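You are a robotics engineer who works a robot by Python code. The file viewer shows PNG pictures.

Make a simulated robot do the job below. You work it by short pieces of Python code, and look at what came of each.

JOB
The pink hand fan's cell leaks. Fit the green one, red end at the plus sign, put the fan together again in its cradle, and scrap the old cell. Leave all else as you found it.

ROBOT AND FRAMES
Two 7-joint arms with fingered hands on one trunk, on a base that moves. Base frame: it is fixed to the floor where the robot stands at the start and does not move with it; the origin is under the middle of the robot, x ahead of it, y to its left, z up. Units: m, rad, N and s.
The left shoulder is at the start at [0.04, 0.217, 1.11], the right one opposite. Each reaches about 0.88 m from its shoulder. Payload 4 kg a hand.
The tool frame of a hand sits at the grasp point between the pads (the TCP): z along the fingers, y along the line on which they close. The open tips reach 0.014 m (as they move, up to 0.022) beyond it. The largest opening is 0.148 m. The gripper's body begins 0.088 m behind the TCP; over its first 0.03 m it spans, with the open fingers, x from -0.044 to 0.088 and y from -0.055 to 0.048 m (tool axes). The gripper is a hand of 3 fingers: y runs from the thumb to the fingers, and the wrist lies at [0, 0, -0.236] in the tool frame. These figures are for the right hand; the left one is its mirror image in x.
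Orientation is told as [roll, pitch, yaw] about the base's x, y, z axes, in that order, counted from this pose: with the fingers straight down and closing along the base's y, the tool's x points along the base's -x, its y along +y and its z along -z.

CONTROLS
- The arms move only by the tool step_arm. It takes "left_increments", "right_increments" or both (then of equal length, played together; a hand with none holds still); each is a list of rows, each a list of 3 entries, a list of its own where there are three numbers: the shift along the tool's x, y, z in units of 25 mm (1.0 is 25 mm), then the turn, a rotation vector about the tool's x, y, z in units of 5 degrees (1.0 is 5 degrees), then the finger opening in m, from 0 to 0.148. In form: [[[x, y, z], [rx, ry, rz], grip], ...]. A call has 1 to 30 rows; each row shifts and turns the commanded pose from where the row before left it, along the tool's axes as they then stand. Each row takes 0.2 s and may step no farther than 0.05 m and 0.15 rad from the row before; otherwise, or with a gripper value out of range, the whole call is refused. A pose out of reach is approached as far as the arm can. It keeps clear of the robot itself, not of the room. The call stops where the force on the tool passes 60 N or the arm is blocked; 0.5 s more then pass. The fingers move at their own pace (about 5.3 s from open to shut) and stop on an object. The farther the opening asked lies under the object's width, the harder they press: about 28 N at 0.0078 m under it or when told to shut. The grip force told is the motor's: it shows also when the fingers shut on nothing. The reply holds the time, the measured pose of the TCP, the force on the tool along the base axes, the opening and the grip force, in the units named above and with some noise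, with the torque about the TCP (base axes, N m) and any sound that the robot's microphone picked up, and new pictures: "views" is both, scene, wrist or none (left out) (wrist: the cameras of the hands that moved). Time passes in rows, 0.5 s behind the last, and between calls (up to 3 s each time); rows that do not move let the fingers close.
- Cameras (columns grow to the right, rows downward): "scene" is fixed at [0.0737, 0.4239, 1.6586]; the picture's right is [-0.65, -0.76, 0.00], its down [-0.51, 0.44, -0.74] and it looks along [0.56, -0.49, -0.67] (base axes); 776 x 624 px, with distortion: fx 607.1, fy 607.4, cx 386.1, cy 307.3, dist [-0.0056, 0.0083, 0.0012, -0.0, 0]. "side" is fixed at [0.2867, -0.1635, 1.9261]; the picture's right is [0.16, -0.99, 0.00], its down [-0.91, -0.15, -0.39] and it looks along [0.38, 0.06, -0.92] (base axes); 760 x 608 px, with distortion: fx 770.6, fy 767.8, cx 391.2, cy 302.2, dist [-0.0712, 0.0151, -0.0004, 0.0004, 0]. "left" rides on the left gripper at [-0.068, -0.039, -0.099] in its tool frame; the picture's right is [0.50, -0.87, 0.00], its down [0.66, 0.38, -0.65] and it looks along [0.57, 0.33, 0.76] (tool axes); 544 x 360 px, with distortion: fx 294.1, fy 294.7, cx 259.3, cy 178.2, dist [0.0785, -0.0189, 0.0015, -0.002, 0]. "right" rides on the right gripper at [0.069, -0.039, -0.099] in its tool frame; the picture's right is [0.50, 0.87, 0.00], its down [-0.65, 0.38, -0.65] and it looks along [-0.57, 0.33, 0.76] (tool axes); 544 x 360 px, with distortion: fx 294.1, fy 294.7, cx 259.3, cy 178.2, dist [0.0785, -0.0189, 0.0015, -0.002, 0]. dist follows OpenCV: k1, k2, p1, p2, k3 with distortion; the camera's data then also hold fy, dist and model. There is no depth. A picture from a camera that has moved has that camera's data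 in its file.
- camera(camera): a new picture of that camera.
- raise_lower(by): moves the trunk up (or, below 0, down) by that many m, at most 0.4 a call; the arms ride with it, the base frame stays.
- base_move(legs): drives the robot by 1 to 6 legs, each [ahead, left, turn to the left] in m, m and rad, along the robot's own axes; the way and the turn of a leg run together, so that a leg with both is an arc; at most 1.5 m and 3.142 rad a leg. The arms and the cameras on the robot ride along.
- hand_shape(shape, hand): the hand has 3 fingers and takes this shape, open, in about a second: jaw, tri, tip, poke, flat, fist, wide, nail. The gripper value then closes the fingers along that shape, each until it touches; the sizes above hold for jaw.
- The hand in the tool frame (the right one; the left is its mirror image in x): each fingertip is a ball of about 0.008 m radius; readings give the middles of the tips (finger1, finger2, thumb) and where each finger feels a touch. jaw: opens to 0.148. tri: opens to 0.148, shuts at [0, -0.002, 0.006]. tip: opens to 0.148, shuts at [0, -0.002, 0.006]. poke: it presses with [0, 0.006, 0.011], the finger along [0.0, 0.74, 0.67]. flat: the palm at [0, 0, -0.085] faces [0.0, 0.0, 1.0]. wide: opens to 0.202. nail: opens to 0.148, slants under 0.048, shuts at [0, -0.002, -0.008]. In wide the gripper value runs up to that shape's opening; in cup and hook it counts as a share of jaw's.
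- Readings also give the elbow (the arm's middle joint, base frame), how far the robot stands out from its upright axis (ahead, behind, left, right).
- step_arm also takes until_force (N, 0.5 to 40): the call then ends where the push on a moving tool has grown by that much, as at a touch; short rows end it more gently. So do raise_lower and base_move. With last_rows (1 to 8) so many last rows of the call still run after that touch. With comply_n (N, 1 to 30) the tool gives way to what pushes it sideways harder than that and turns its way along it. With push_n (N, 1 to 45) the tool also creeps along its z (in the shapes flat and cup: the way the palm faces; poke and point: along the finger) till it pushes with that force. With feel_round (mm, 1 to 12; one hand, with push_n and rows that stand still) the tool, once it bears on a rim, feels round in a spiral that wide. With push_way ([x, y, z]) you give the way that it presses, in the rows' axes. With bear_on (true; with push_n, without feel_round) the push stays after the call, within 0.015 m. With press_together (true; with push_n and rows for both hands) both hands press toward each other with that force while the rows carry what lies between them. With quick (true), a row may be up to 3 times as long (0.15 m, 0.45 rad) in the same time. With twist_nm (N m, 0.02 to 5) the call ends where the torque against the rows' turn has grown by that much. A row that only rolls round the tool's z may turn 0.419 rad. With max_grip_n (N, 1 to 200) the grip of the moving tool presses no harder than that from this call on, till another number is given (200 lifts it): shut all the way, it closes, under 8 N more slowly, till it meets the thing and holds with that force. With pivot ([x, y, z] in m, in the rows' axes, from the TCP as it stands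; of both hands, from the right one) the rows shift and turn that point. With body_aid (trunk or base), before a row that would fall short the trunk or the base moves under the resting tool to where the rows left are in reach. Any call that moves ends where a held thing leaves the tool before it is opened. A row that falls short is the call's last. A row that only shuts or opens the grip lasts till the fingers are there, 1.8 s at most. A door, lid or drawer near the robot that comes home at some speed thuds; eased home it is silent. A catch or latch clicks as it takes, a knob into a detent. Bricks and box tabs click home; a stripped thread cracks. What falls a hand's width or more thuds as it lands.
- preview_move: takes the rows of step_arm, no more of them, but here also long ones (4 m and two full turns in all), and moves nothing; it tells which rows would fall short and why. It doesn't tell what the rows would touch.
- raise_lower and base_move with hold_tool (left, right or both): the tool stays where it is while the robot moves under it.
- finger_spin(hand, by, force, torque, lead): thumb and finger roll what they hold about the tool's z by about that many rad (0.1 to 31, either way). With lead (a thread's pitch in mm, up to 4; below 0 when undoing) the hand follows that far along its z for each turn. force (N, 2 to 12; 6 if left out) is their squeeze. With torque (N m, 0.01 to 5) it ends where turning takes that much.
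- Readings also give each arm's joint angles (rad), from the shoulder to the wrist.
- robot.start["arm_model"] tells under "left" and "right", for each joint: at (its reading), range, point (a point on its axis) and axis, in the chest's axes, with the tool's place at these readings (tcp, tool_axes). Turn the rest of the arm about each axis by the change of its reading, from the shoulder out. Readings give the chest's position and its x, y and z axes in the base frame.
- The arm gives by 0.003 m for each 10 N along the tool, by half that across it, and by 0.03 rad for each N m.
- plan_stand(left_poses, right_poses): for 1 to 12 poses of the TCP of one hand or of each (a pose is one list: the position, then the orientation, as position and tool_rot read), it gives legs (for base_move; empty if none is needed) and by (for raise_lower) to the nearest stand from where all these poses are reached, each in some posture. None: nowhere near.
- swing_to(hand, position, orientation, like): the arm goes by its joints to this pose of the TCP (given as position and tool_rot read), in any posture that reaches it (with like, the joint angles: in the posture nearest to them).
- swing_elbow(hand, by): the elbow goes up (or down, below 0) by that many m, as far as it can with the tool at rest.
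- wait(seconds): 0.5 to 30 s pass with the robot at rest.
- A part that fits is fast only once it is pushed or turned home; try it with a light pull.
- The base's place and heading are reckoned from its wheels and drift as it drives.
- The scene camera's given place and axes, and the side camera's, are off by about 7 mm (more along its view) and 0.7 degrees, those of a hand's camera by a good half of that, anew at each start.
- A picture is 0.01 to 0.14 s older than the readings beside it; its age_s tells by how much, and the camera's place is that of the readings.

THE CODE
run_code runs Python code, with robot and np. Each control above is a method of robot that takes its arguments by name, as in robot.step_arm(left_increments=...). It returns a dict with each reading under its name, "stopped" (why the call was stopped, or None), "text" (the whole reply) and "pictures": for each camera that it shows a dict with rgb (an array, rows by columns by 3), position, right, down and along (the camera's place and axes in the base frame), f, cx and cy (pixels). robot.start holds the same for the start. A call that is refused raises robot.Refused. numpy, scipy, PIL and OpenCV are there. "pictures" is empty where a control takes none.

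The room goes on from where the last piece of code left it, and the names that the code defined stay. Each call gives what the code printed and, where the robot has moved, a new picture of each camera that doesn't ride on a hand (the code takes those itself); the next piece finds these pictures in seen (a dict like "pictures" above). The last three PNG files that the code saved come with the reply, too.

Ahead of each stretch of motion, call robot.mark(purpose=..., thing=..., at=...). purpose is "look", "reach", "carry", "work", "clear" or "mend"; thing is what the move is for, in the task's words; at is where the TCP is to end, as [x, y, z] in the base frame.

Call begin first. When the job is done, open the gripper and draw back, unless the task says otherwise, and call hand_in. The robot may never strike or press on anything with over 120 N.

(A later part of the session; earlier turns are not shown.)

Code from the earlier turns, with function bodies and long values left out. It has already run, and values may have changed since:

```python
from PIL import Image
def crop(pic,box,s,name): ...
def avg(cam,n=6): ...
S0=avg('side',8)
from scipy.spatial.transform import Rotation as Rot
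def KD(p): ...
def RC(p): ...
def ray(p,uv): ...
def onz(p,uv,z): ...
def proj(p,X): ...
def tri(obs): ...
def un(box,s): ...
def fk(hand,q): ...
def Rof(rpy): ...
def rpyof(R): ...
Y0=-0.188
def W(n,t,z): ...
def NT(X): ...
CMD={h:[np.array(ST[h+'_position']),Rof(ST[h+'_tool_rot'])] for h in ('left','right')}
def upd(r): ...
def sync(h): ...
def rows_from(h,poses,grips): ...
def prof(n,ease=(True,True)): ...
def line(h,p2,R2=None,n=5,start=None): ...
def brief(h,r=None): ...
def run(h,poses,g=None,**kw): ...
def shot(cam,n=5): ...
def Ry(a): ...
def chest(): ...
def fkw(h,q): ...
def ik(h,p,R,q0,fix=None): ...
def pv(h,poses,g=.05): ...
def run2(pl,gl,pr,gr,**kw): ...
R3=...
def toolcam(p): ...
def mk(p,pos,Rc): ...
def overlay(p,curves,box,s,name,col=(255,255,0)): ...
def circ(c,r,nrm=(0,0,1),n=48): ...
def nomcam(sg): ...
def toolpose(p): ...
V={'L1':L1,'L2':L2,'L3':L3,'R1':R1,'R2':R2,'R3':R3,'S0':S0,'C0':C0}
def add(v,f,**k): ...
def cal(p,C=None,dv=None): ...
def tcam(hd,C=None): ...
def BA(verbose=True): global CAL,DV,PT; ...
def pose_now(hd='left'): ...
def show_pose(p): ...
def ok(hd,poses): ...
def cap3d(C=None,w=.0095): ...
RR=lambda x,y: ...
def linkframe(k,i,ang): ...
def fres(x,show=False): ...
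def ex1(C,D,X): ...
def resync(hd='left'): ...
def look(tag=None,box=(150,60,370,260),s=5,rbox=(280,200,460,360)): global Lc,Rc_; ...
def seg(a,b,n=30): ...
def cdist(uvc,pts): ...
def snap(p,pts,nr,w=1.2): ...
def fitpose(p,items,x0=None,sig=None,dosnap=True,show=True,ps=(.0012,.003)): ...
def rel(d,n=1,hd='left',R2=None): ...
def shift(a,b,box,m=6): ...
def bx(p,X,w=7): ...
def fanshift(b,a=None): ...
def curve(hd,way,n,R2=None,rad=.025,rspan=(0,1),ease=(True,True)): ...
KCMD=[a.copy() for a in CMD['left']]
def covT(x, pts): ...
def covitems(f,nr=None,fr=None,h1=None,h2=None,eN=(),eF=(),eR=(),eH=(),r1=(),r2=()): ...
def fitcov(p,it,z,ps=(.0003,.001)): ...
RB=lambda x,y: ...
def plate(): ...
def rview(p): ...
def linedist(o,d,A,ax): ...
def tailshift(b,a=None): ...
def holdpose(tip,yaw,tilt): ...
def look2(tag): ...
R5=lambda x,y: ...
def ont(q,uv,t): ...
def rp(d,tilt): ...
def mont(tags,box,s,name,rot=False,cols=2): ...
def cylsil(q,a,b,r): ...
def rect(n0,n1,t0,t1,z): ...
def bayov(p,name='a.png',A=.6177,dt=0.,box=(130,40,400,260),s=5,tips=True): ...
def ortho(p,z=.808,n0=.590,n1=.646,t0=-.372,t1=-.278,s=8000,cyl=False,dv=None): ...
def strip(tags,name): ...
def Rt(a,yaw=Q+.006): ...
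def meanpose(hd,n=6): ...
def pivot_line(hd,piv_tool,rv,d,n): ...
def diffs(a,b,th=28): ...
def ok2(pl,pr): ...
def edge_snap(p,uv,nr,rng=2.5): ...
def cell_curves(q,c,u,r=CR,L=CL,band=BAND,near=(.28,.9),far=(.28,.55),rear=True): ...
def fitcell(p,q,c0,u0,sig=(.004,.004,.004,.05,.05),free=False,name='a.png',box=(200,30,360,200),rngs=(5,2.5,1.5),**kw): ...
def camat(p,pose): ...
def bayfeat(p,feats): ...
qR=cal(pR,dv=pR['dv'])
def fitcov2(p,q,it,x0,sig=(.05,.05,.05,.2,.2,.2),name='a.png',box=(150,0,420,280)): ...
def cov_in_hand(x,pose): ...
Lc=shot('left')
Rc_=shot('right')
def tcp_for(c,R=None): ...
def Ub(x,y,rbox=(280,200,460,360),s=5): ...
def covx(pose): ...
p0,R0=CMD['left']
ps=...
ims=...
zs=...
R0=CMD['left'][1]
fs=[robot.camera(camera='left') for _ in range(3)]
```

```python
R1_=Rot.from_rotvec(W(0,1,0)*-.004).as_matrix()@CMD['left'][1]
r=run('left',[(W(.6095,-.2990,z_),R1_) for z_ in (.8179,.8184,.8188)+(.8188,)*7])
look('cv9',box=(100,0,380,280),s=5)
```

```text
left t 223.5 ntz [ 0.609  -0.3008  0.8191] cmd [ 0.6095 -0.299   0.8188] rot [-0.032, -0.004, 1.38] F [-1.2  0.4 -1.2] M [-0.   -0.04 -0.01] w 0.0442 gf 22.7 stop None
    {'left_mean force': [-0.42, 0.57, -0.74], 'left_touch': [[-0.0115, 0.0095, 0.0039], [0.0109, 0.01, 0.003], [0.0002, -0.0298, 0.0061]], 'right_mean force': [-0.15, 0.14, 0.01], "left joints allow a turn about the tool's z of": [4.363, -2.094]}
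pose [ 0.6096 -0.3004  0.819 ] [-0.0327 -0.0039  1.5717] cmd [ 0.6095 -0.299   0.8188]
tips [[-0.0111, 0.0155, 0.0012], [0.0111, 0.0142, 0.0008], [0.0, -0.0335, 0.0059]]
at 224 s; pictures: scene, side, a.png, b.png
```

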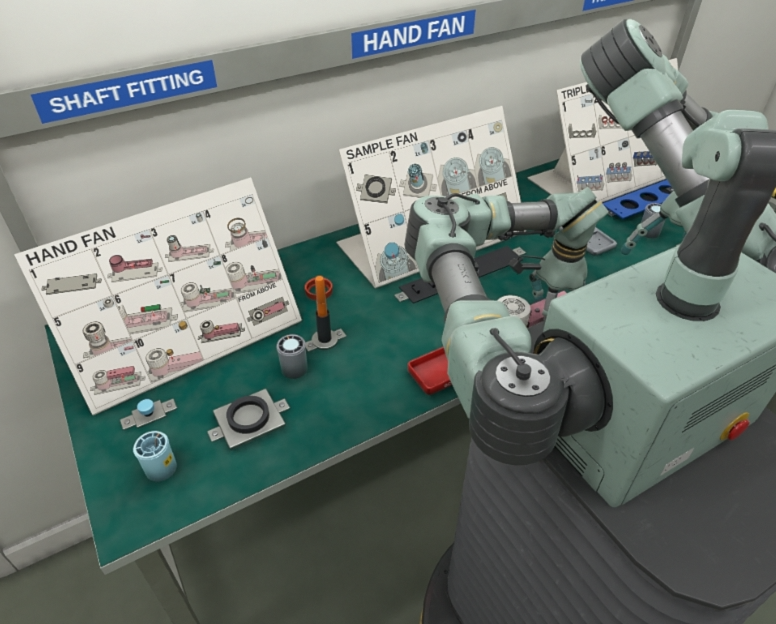

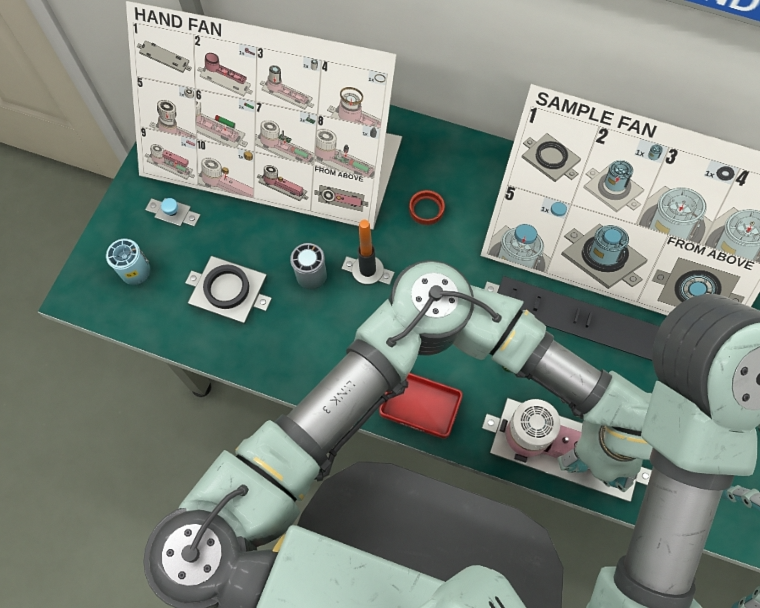

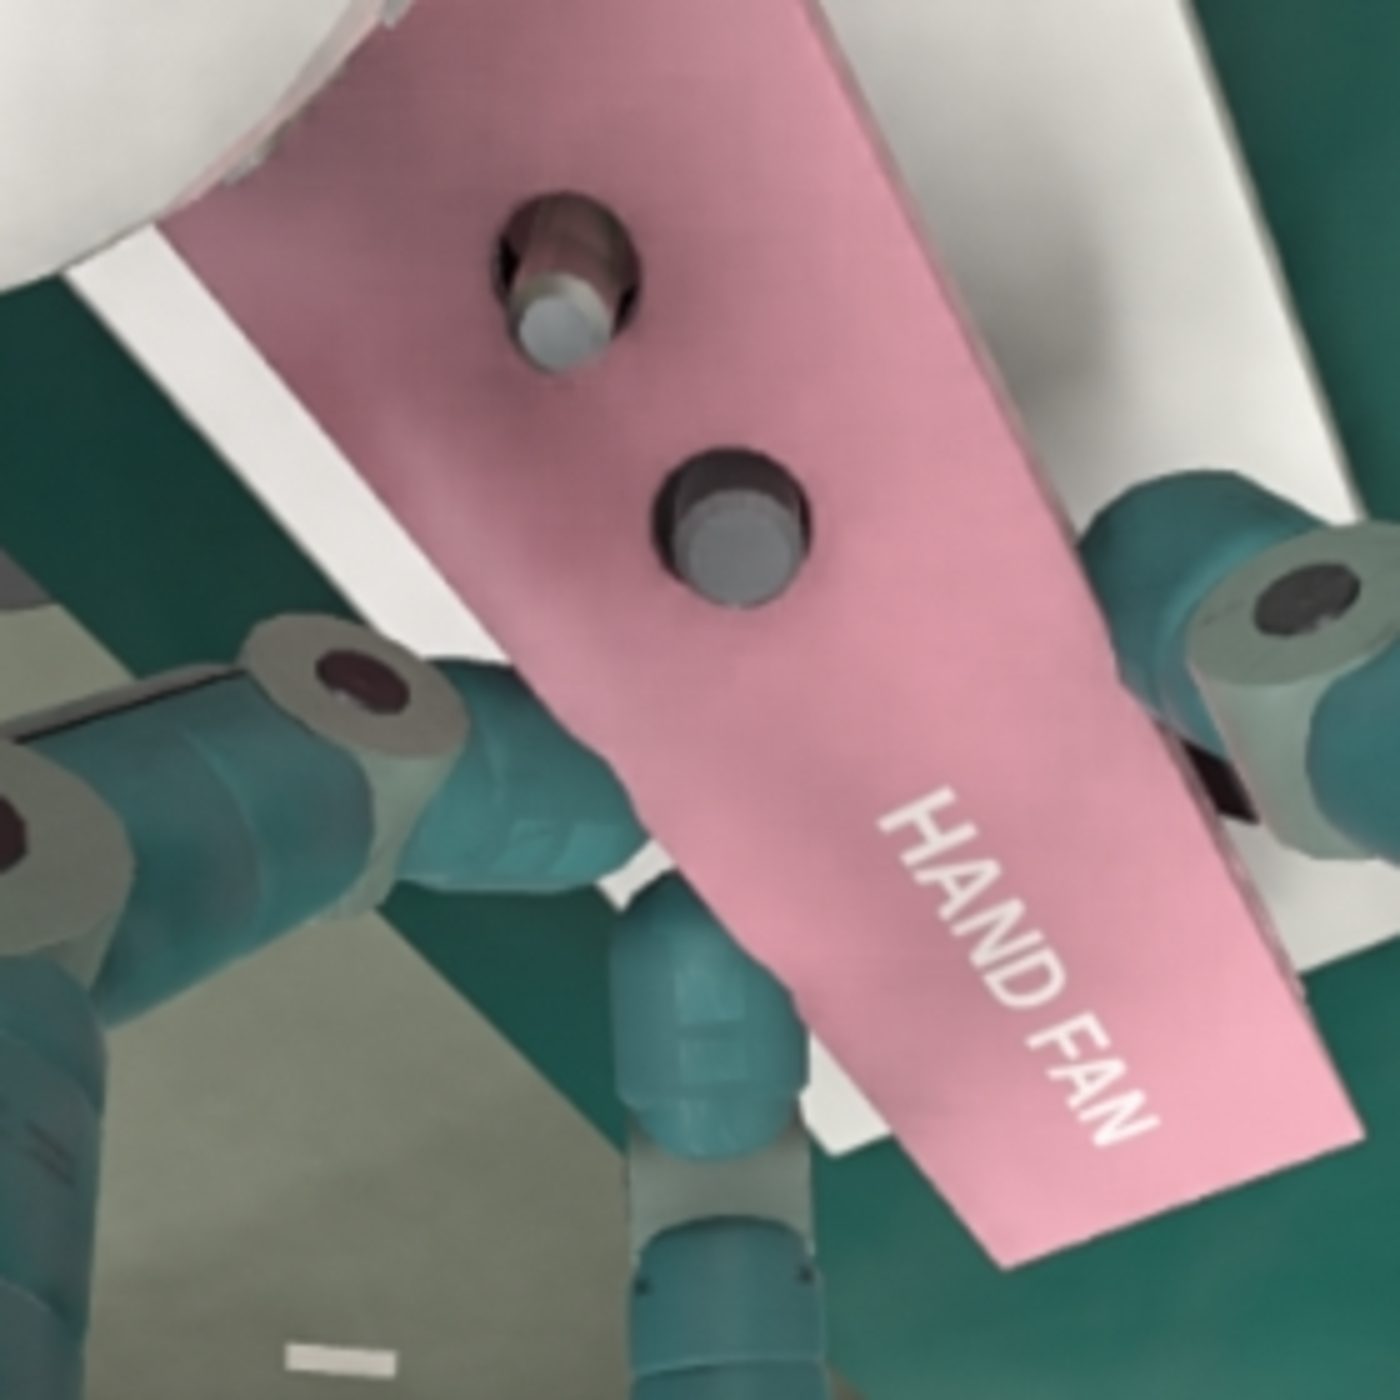

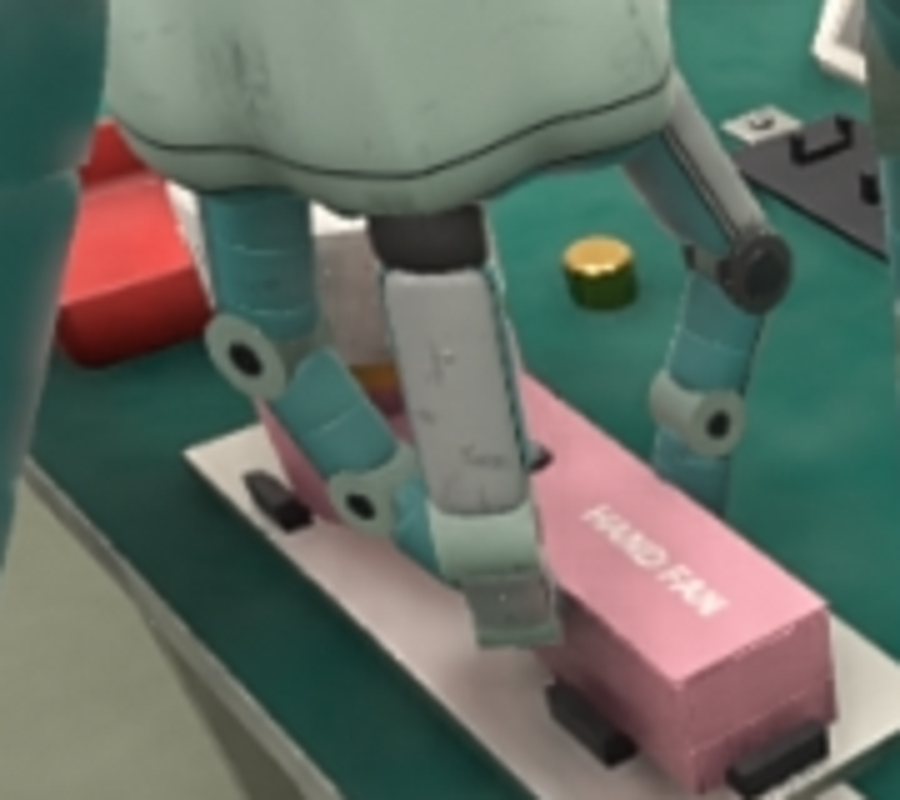

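```python
robot.mark(purpose='clear',thing='cover of the pink hand fan',at=list(W(.6095,-.3,.85)))
R0=CMD['left'][1]
r=run('left',[(W(.6095,-.2990,z_),R0) for z_ in (.8176,.8170,.8170)],[.038,.038,.068])
look('cv10',box=(100,0,380,280),s=5)
print(NT(KCMD[0]),rpyof(KCMD[1])-[0,0,Y0])
```

```text
left t 225.4 ntz [ 0.6089 -0.3007  0.8183] cmd [ 0.6095 -0.299   0.817 ] rot [-0.032, -0.004, 1.38] F [0.1 0.8 0.1] M [-0.01 -0.01 -0.02] w 0.0683 gf 0.1 stop None
    {"left joints allow a turn about the tool's z of": [4.363, -2.094]}
pose [ 0.6092 -0.2999  0.8189] [-0.0323 -0.0062  1.5711] cmd [ 0.6095 -0.299   0.817 ]
tips [[-0.0362, 0.0204, 0.0053], [0.0357, 0.0205, 0.0056], [0.0004, -0.041, 0.0055]]
[ 0.7136 -0.1462  0.7962] [-0.0004 -0.0031 -0.006 ]
at 225 s; pictures: scene, side, a.png, b.png
```

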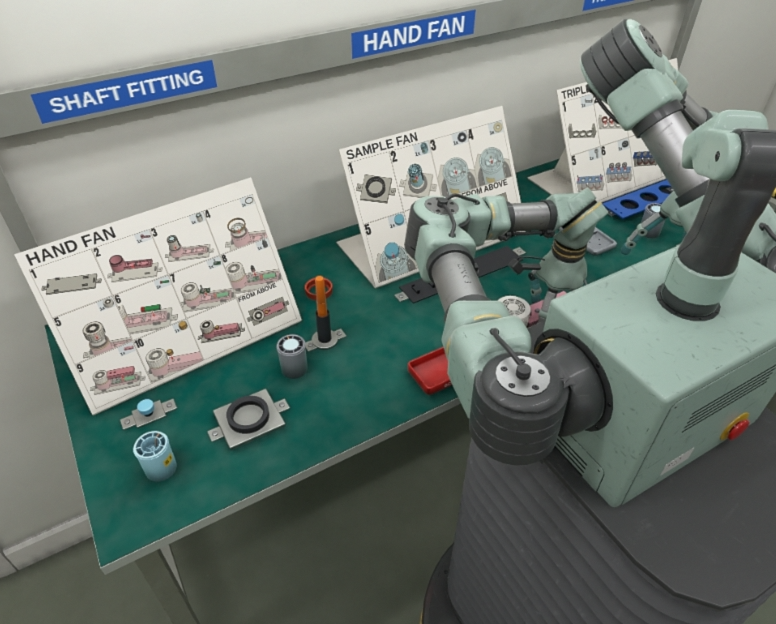

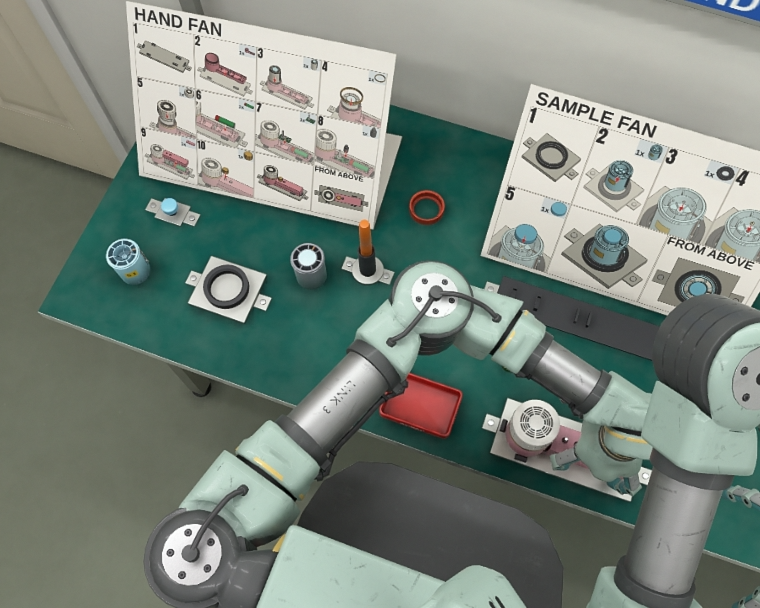

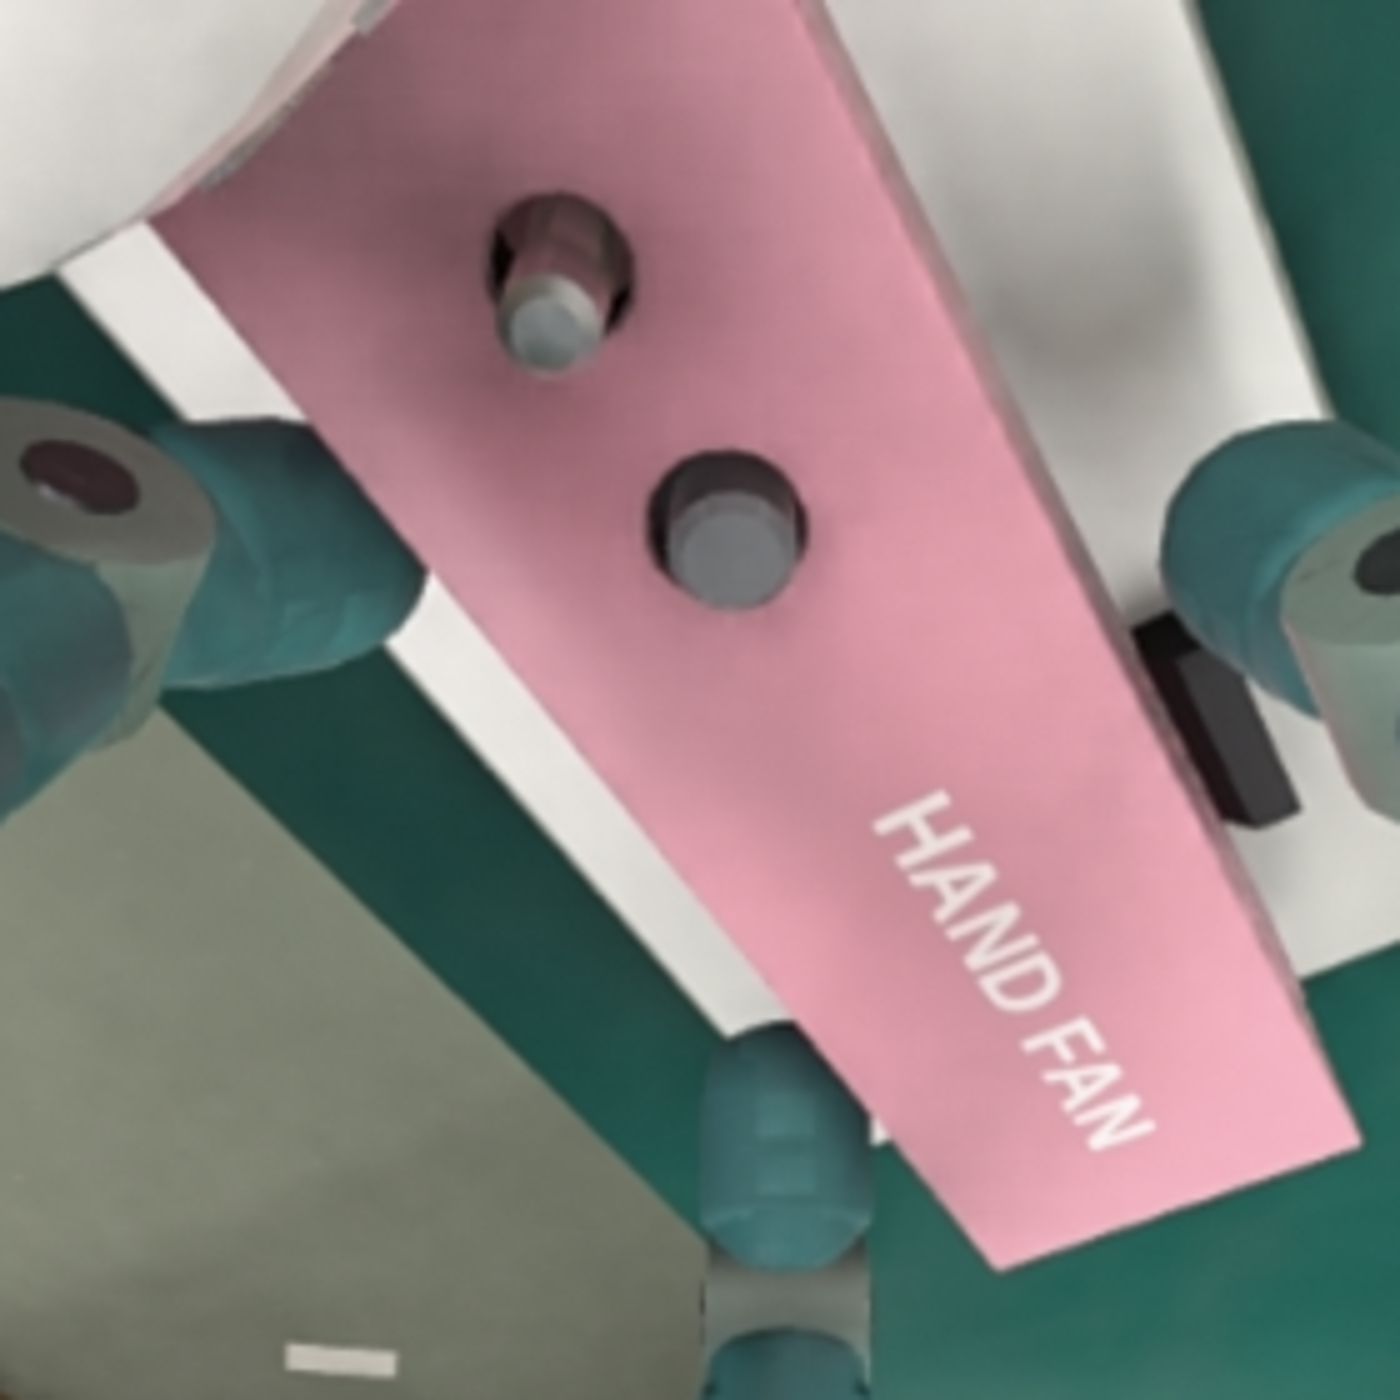

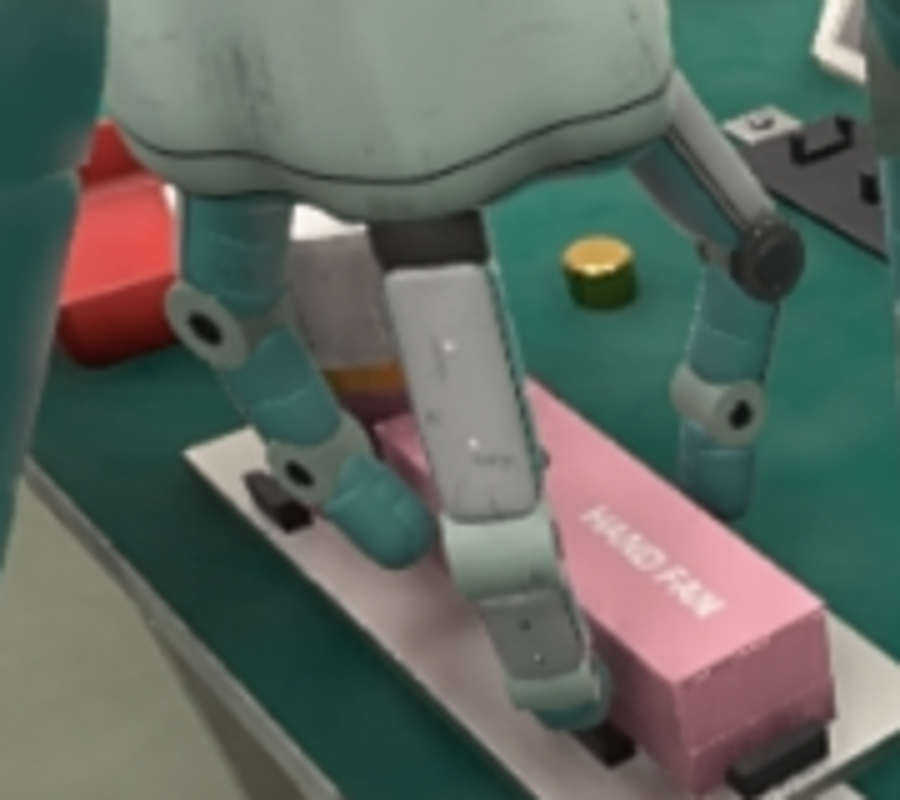

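```python
mp=meanpose('left',16);q=camat(Lc,mp);f5=un((100,0),5);V['cv10']['mp']=mp
print('h1',NT(onz(q,f5(562,268),.8203)),'h2',NT(onz(q,f5(727,524),.8203)),'shaft',NT(onz(q,f5(548,331),.829)),'button',NT(onz(q,f5(731,558),.8226)),'nr',NT(onz(q,f5(999,1273),.8203)),'fr',NT(onz(q,f5(1363,1143),.8203)))
robot.mark(purpose='reach',thing='knob of the pink hand fan',at=list(KCMD[0]))
ps=ok('left',curve('left',[W(.6095,-.302,.868),W(.70,-.275,.885),W(.7136,-.1462,.865),W(.7136,-.1458,.818)],18,Ry(0),rad=.035,rspan=(.15,.85)))
g=list(np.r_[[.068]*5,np.linspace(.068,.036,9),[.036]*4])
r=run('left',ps,g)
look('kn1',box=(150,60,370,280),s=6)
```

```text
h1 [ 0.6178 -0.2548  0.8203] h2 [ 0.6178 -0.2746  0.8203] shaft [ 0.6173 -0.2555  0.829 ] button [ 0.6173 -0.276   0.8226] nr [ 0.5975 -0.3654  0.8203] fr [ 0.6381 -0.3646  0.8203]
left t 229.5 ntz [ 0.7132 -0.1459  0.8195] cmd [ 0.7136 -0.1458  0.818 ] rot [0.001, 0.0, -0.191] F [ 0.3  0.1 -0.9] M [-0.   -0.04  0.01] w 0.0357 gf 0.1 stop None
    {"left joints allow a turn about the tool's z of": [2.443, -4.014]}
pose [ 0.7128 -0.145   0.8179] [-0.0001  0.0005 -0.0017] cmd [ 0.7136 -0.1458  0.818 ]
tips [[-0.0219, 0.0127, 0.0062], [0.023, 0.0136, 0.0059], [0.0004, -0.0255, 0.0063]]
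at 229 s; pictures: scene, side, a.png, b.png
```

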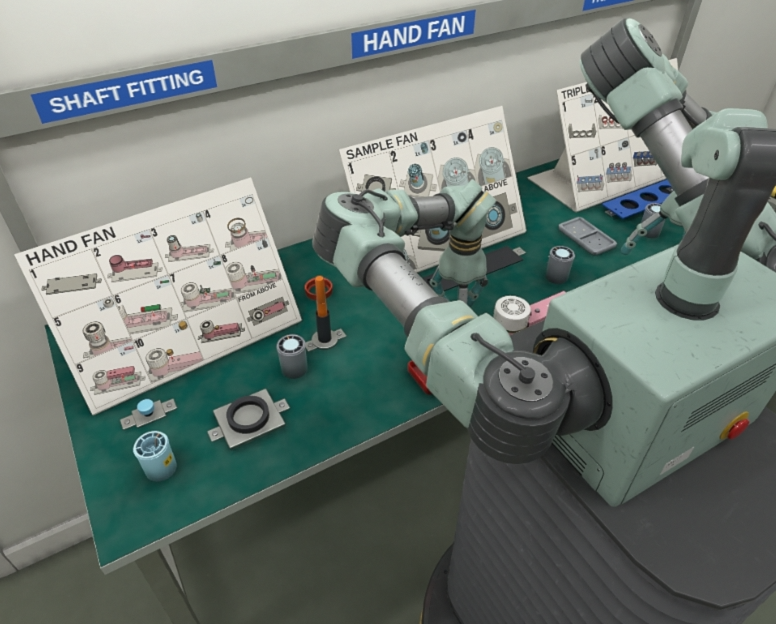

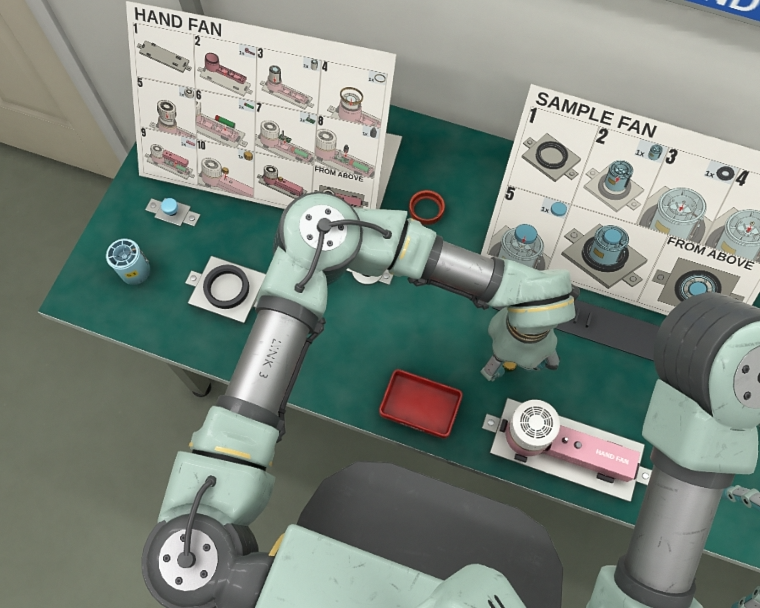

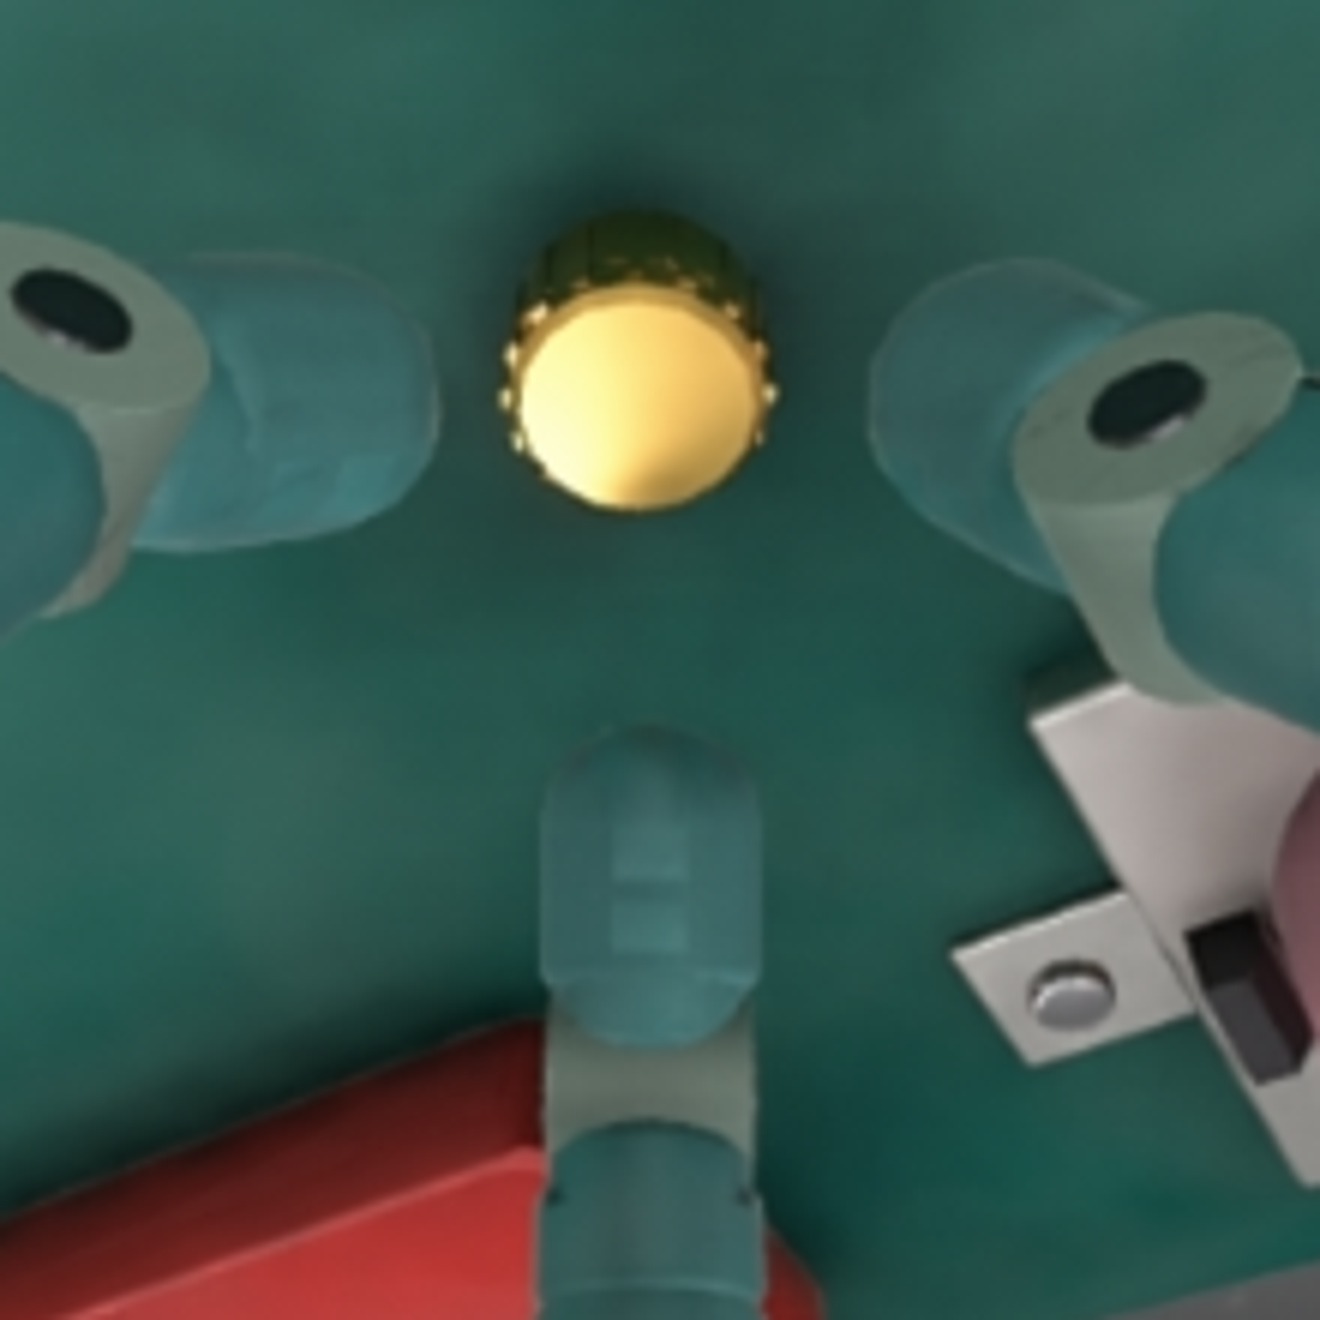

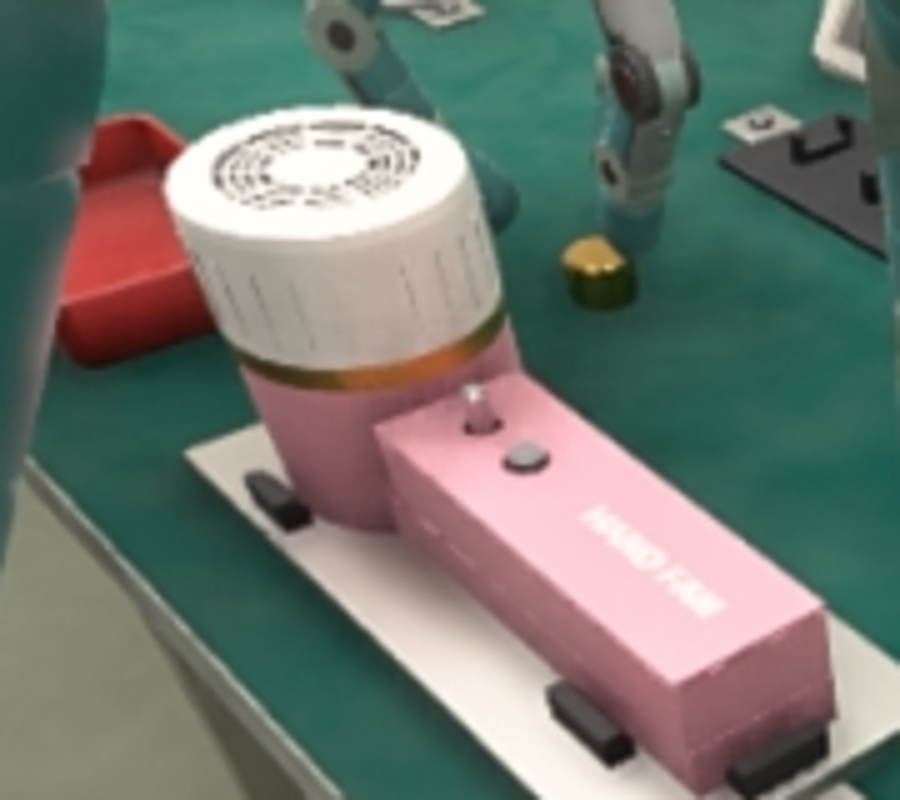

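```python
print(NT(V['cv10']['mp'][0]))
mp=meanpose('left',16);q=camat(Lc,mp);f6=un((150,60),6)
print('hand',NT(mp[0]),'knob top',NT(onz(q,f6(638,405),.791)),NT(onz(q,f6(638,405),.792)))
a=Image.fromarray(R3['rgb']).crop((285,195,440,345)).rotate(180);b=Image.fromarray(Rc_['rgb']).crop((285,195,440,345)).rotate(180)
Image.fromarray(np.hstack([np.array(i.resize((i.width*5,i.height*5),Image.BICUBIC)) for i in (a,b)])).save('c.png')
for nm,px,z in (('cov nr top',(678,684),.8203),('cov fr top',(825,606),.8203),('cov front n',(375,427),.8203),('shaft',(473,391),.829),('h1',(482,426),.8203),('button',(525,454),.8226)):
    print(nm,NT(onz(qR,Ub(*px),z)))
S=shot('side')
Image.fromarray(np.vstack([np.array(Image.fromarray(p['rgb']).crop((480,385,660,505)).resize((1080,720),Image.BICUBIC)) for p in (S0,S)])).save('b.png')
```

```text
[ 0.6092 -0.2999  0.8189]
hand [ 0.7128 -0.145   0.8179] knob top [ 0.7137 -0.1437  0.791 ] [ 0.7142 -0.144   0.792 ]
cov nr top [ 0.5993 -0.3616  0.8203]
cov fr top [ 0.6376 -0.3616  0.8203]
cov front n [ 0.5984 -0.2377  0.8203]
shaft [ 0.6184 -0.2528  0.829 ]
h1 [ 0.6179 -0.2533  0.8203]
button [ 0.6179 -0.2736  0.8226]
at 229 s; pictures: c.png, b.png
```

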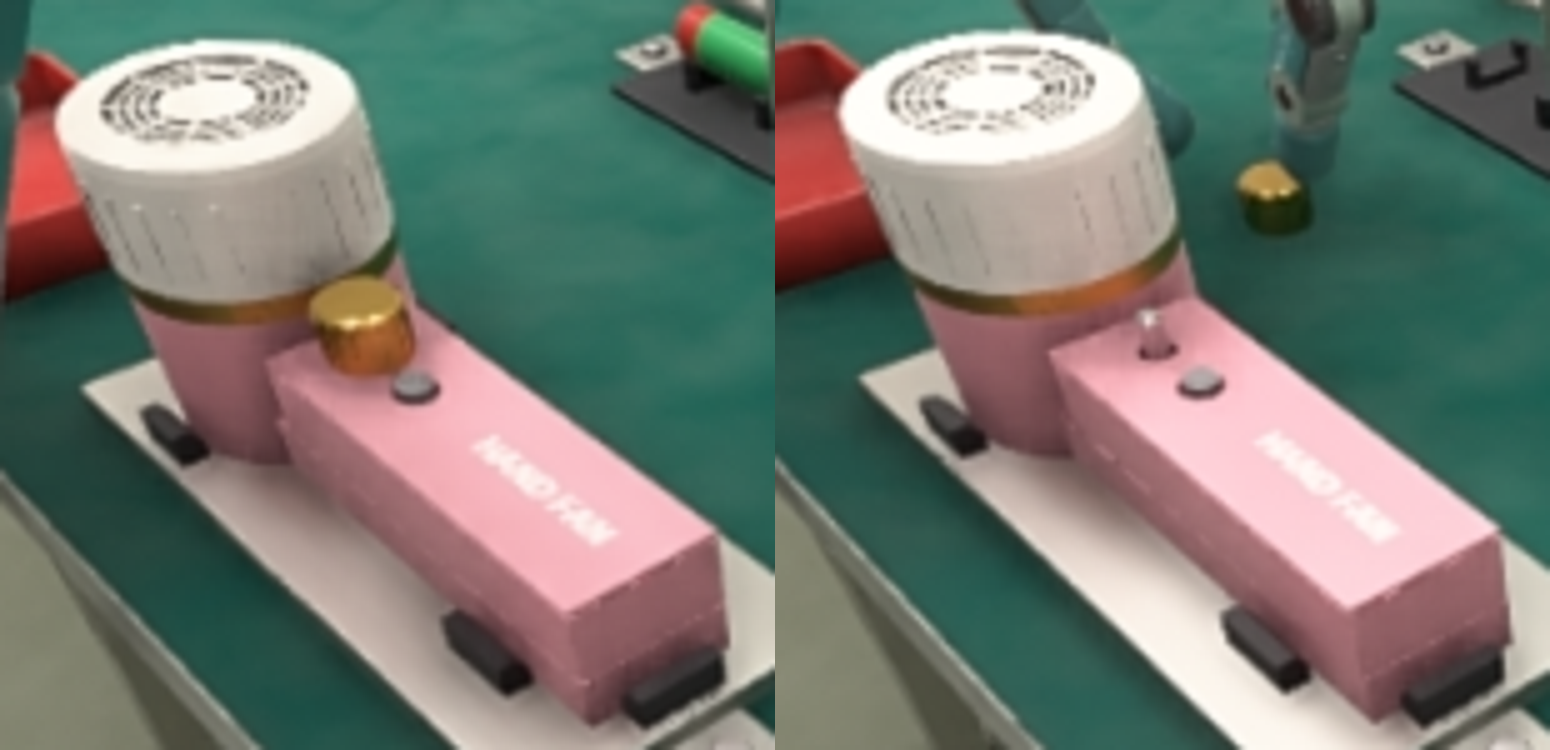

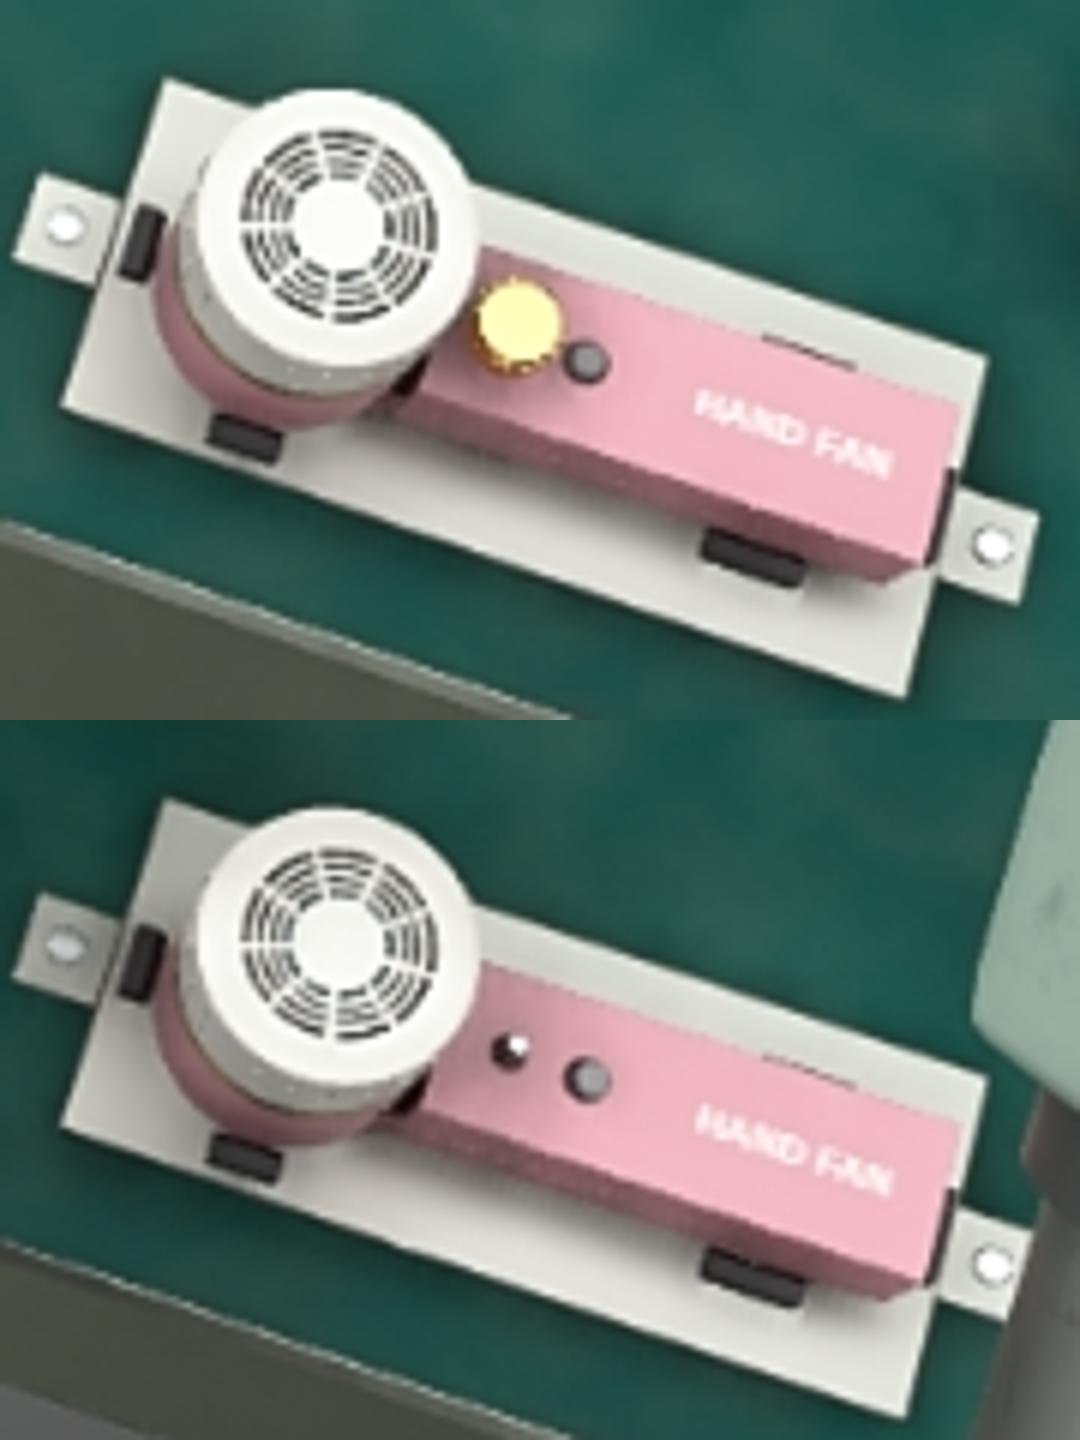

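```python
ps=line('left',W(.7145,-.1449,.7957),None,5)
r=run('left',ps+[ps[-1]]*3,[.036,.034,.032,.030,.029,.014,.014,.014],max_grip_n=8)
look('kn2',box=(150,60,370,280),s=6)
```

```text
left t 231.8 ntz [ 0.7121 -0.1462  0.7976] cmd [ 0.7145 -0.1449  0.7957] rot [0.001, 0.0, -0.191] F [0.3 0.2 0. ] M [ 0.   -0.01  0.01] w 0.0182 gf 8.2 stop None
    {'left_mean force': [0.11, -0.34, -0.57], 'left_touch': [[-0.0093, 0.0057, 0.005], [0.0094, 0.0061, 0.0058], [0.0004, -0.0099, 0.0055]], 'right_mean force': [0.31, -0.02, -0.03], "left joints allow a turn about the tool's z of": [2.443, -4.014]}
pose [ 0.7124 -0.1464  0.7954] [-0.0021 -0.0012 -0.0035] cmd [ 0.7145 -0.1449  0.7957]
tips [[-0.0144, 0.0083, 0.0048], [0.0137, 0.008, 0.0056], [0.0002, -0.0147, 0.0051]]
at 232 s; pictures: scene, side, a.png, b.png
```

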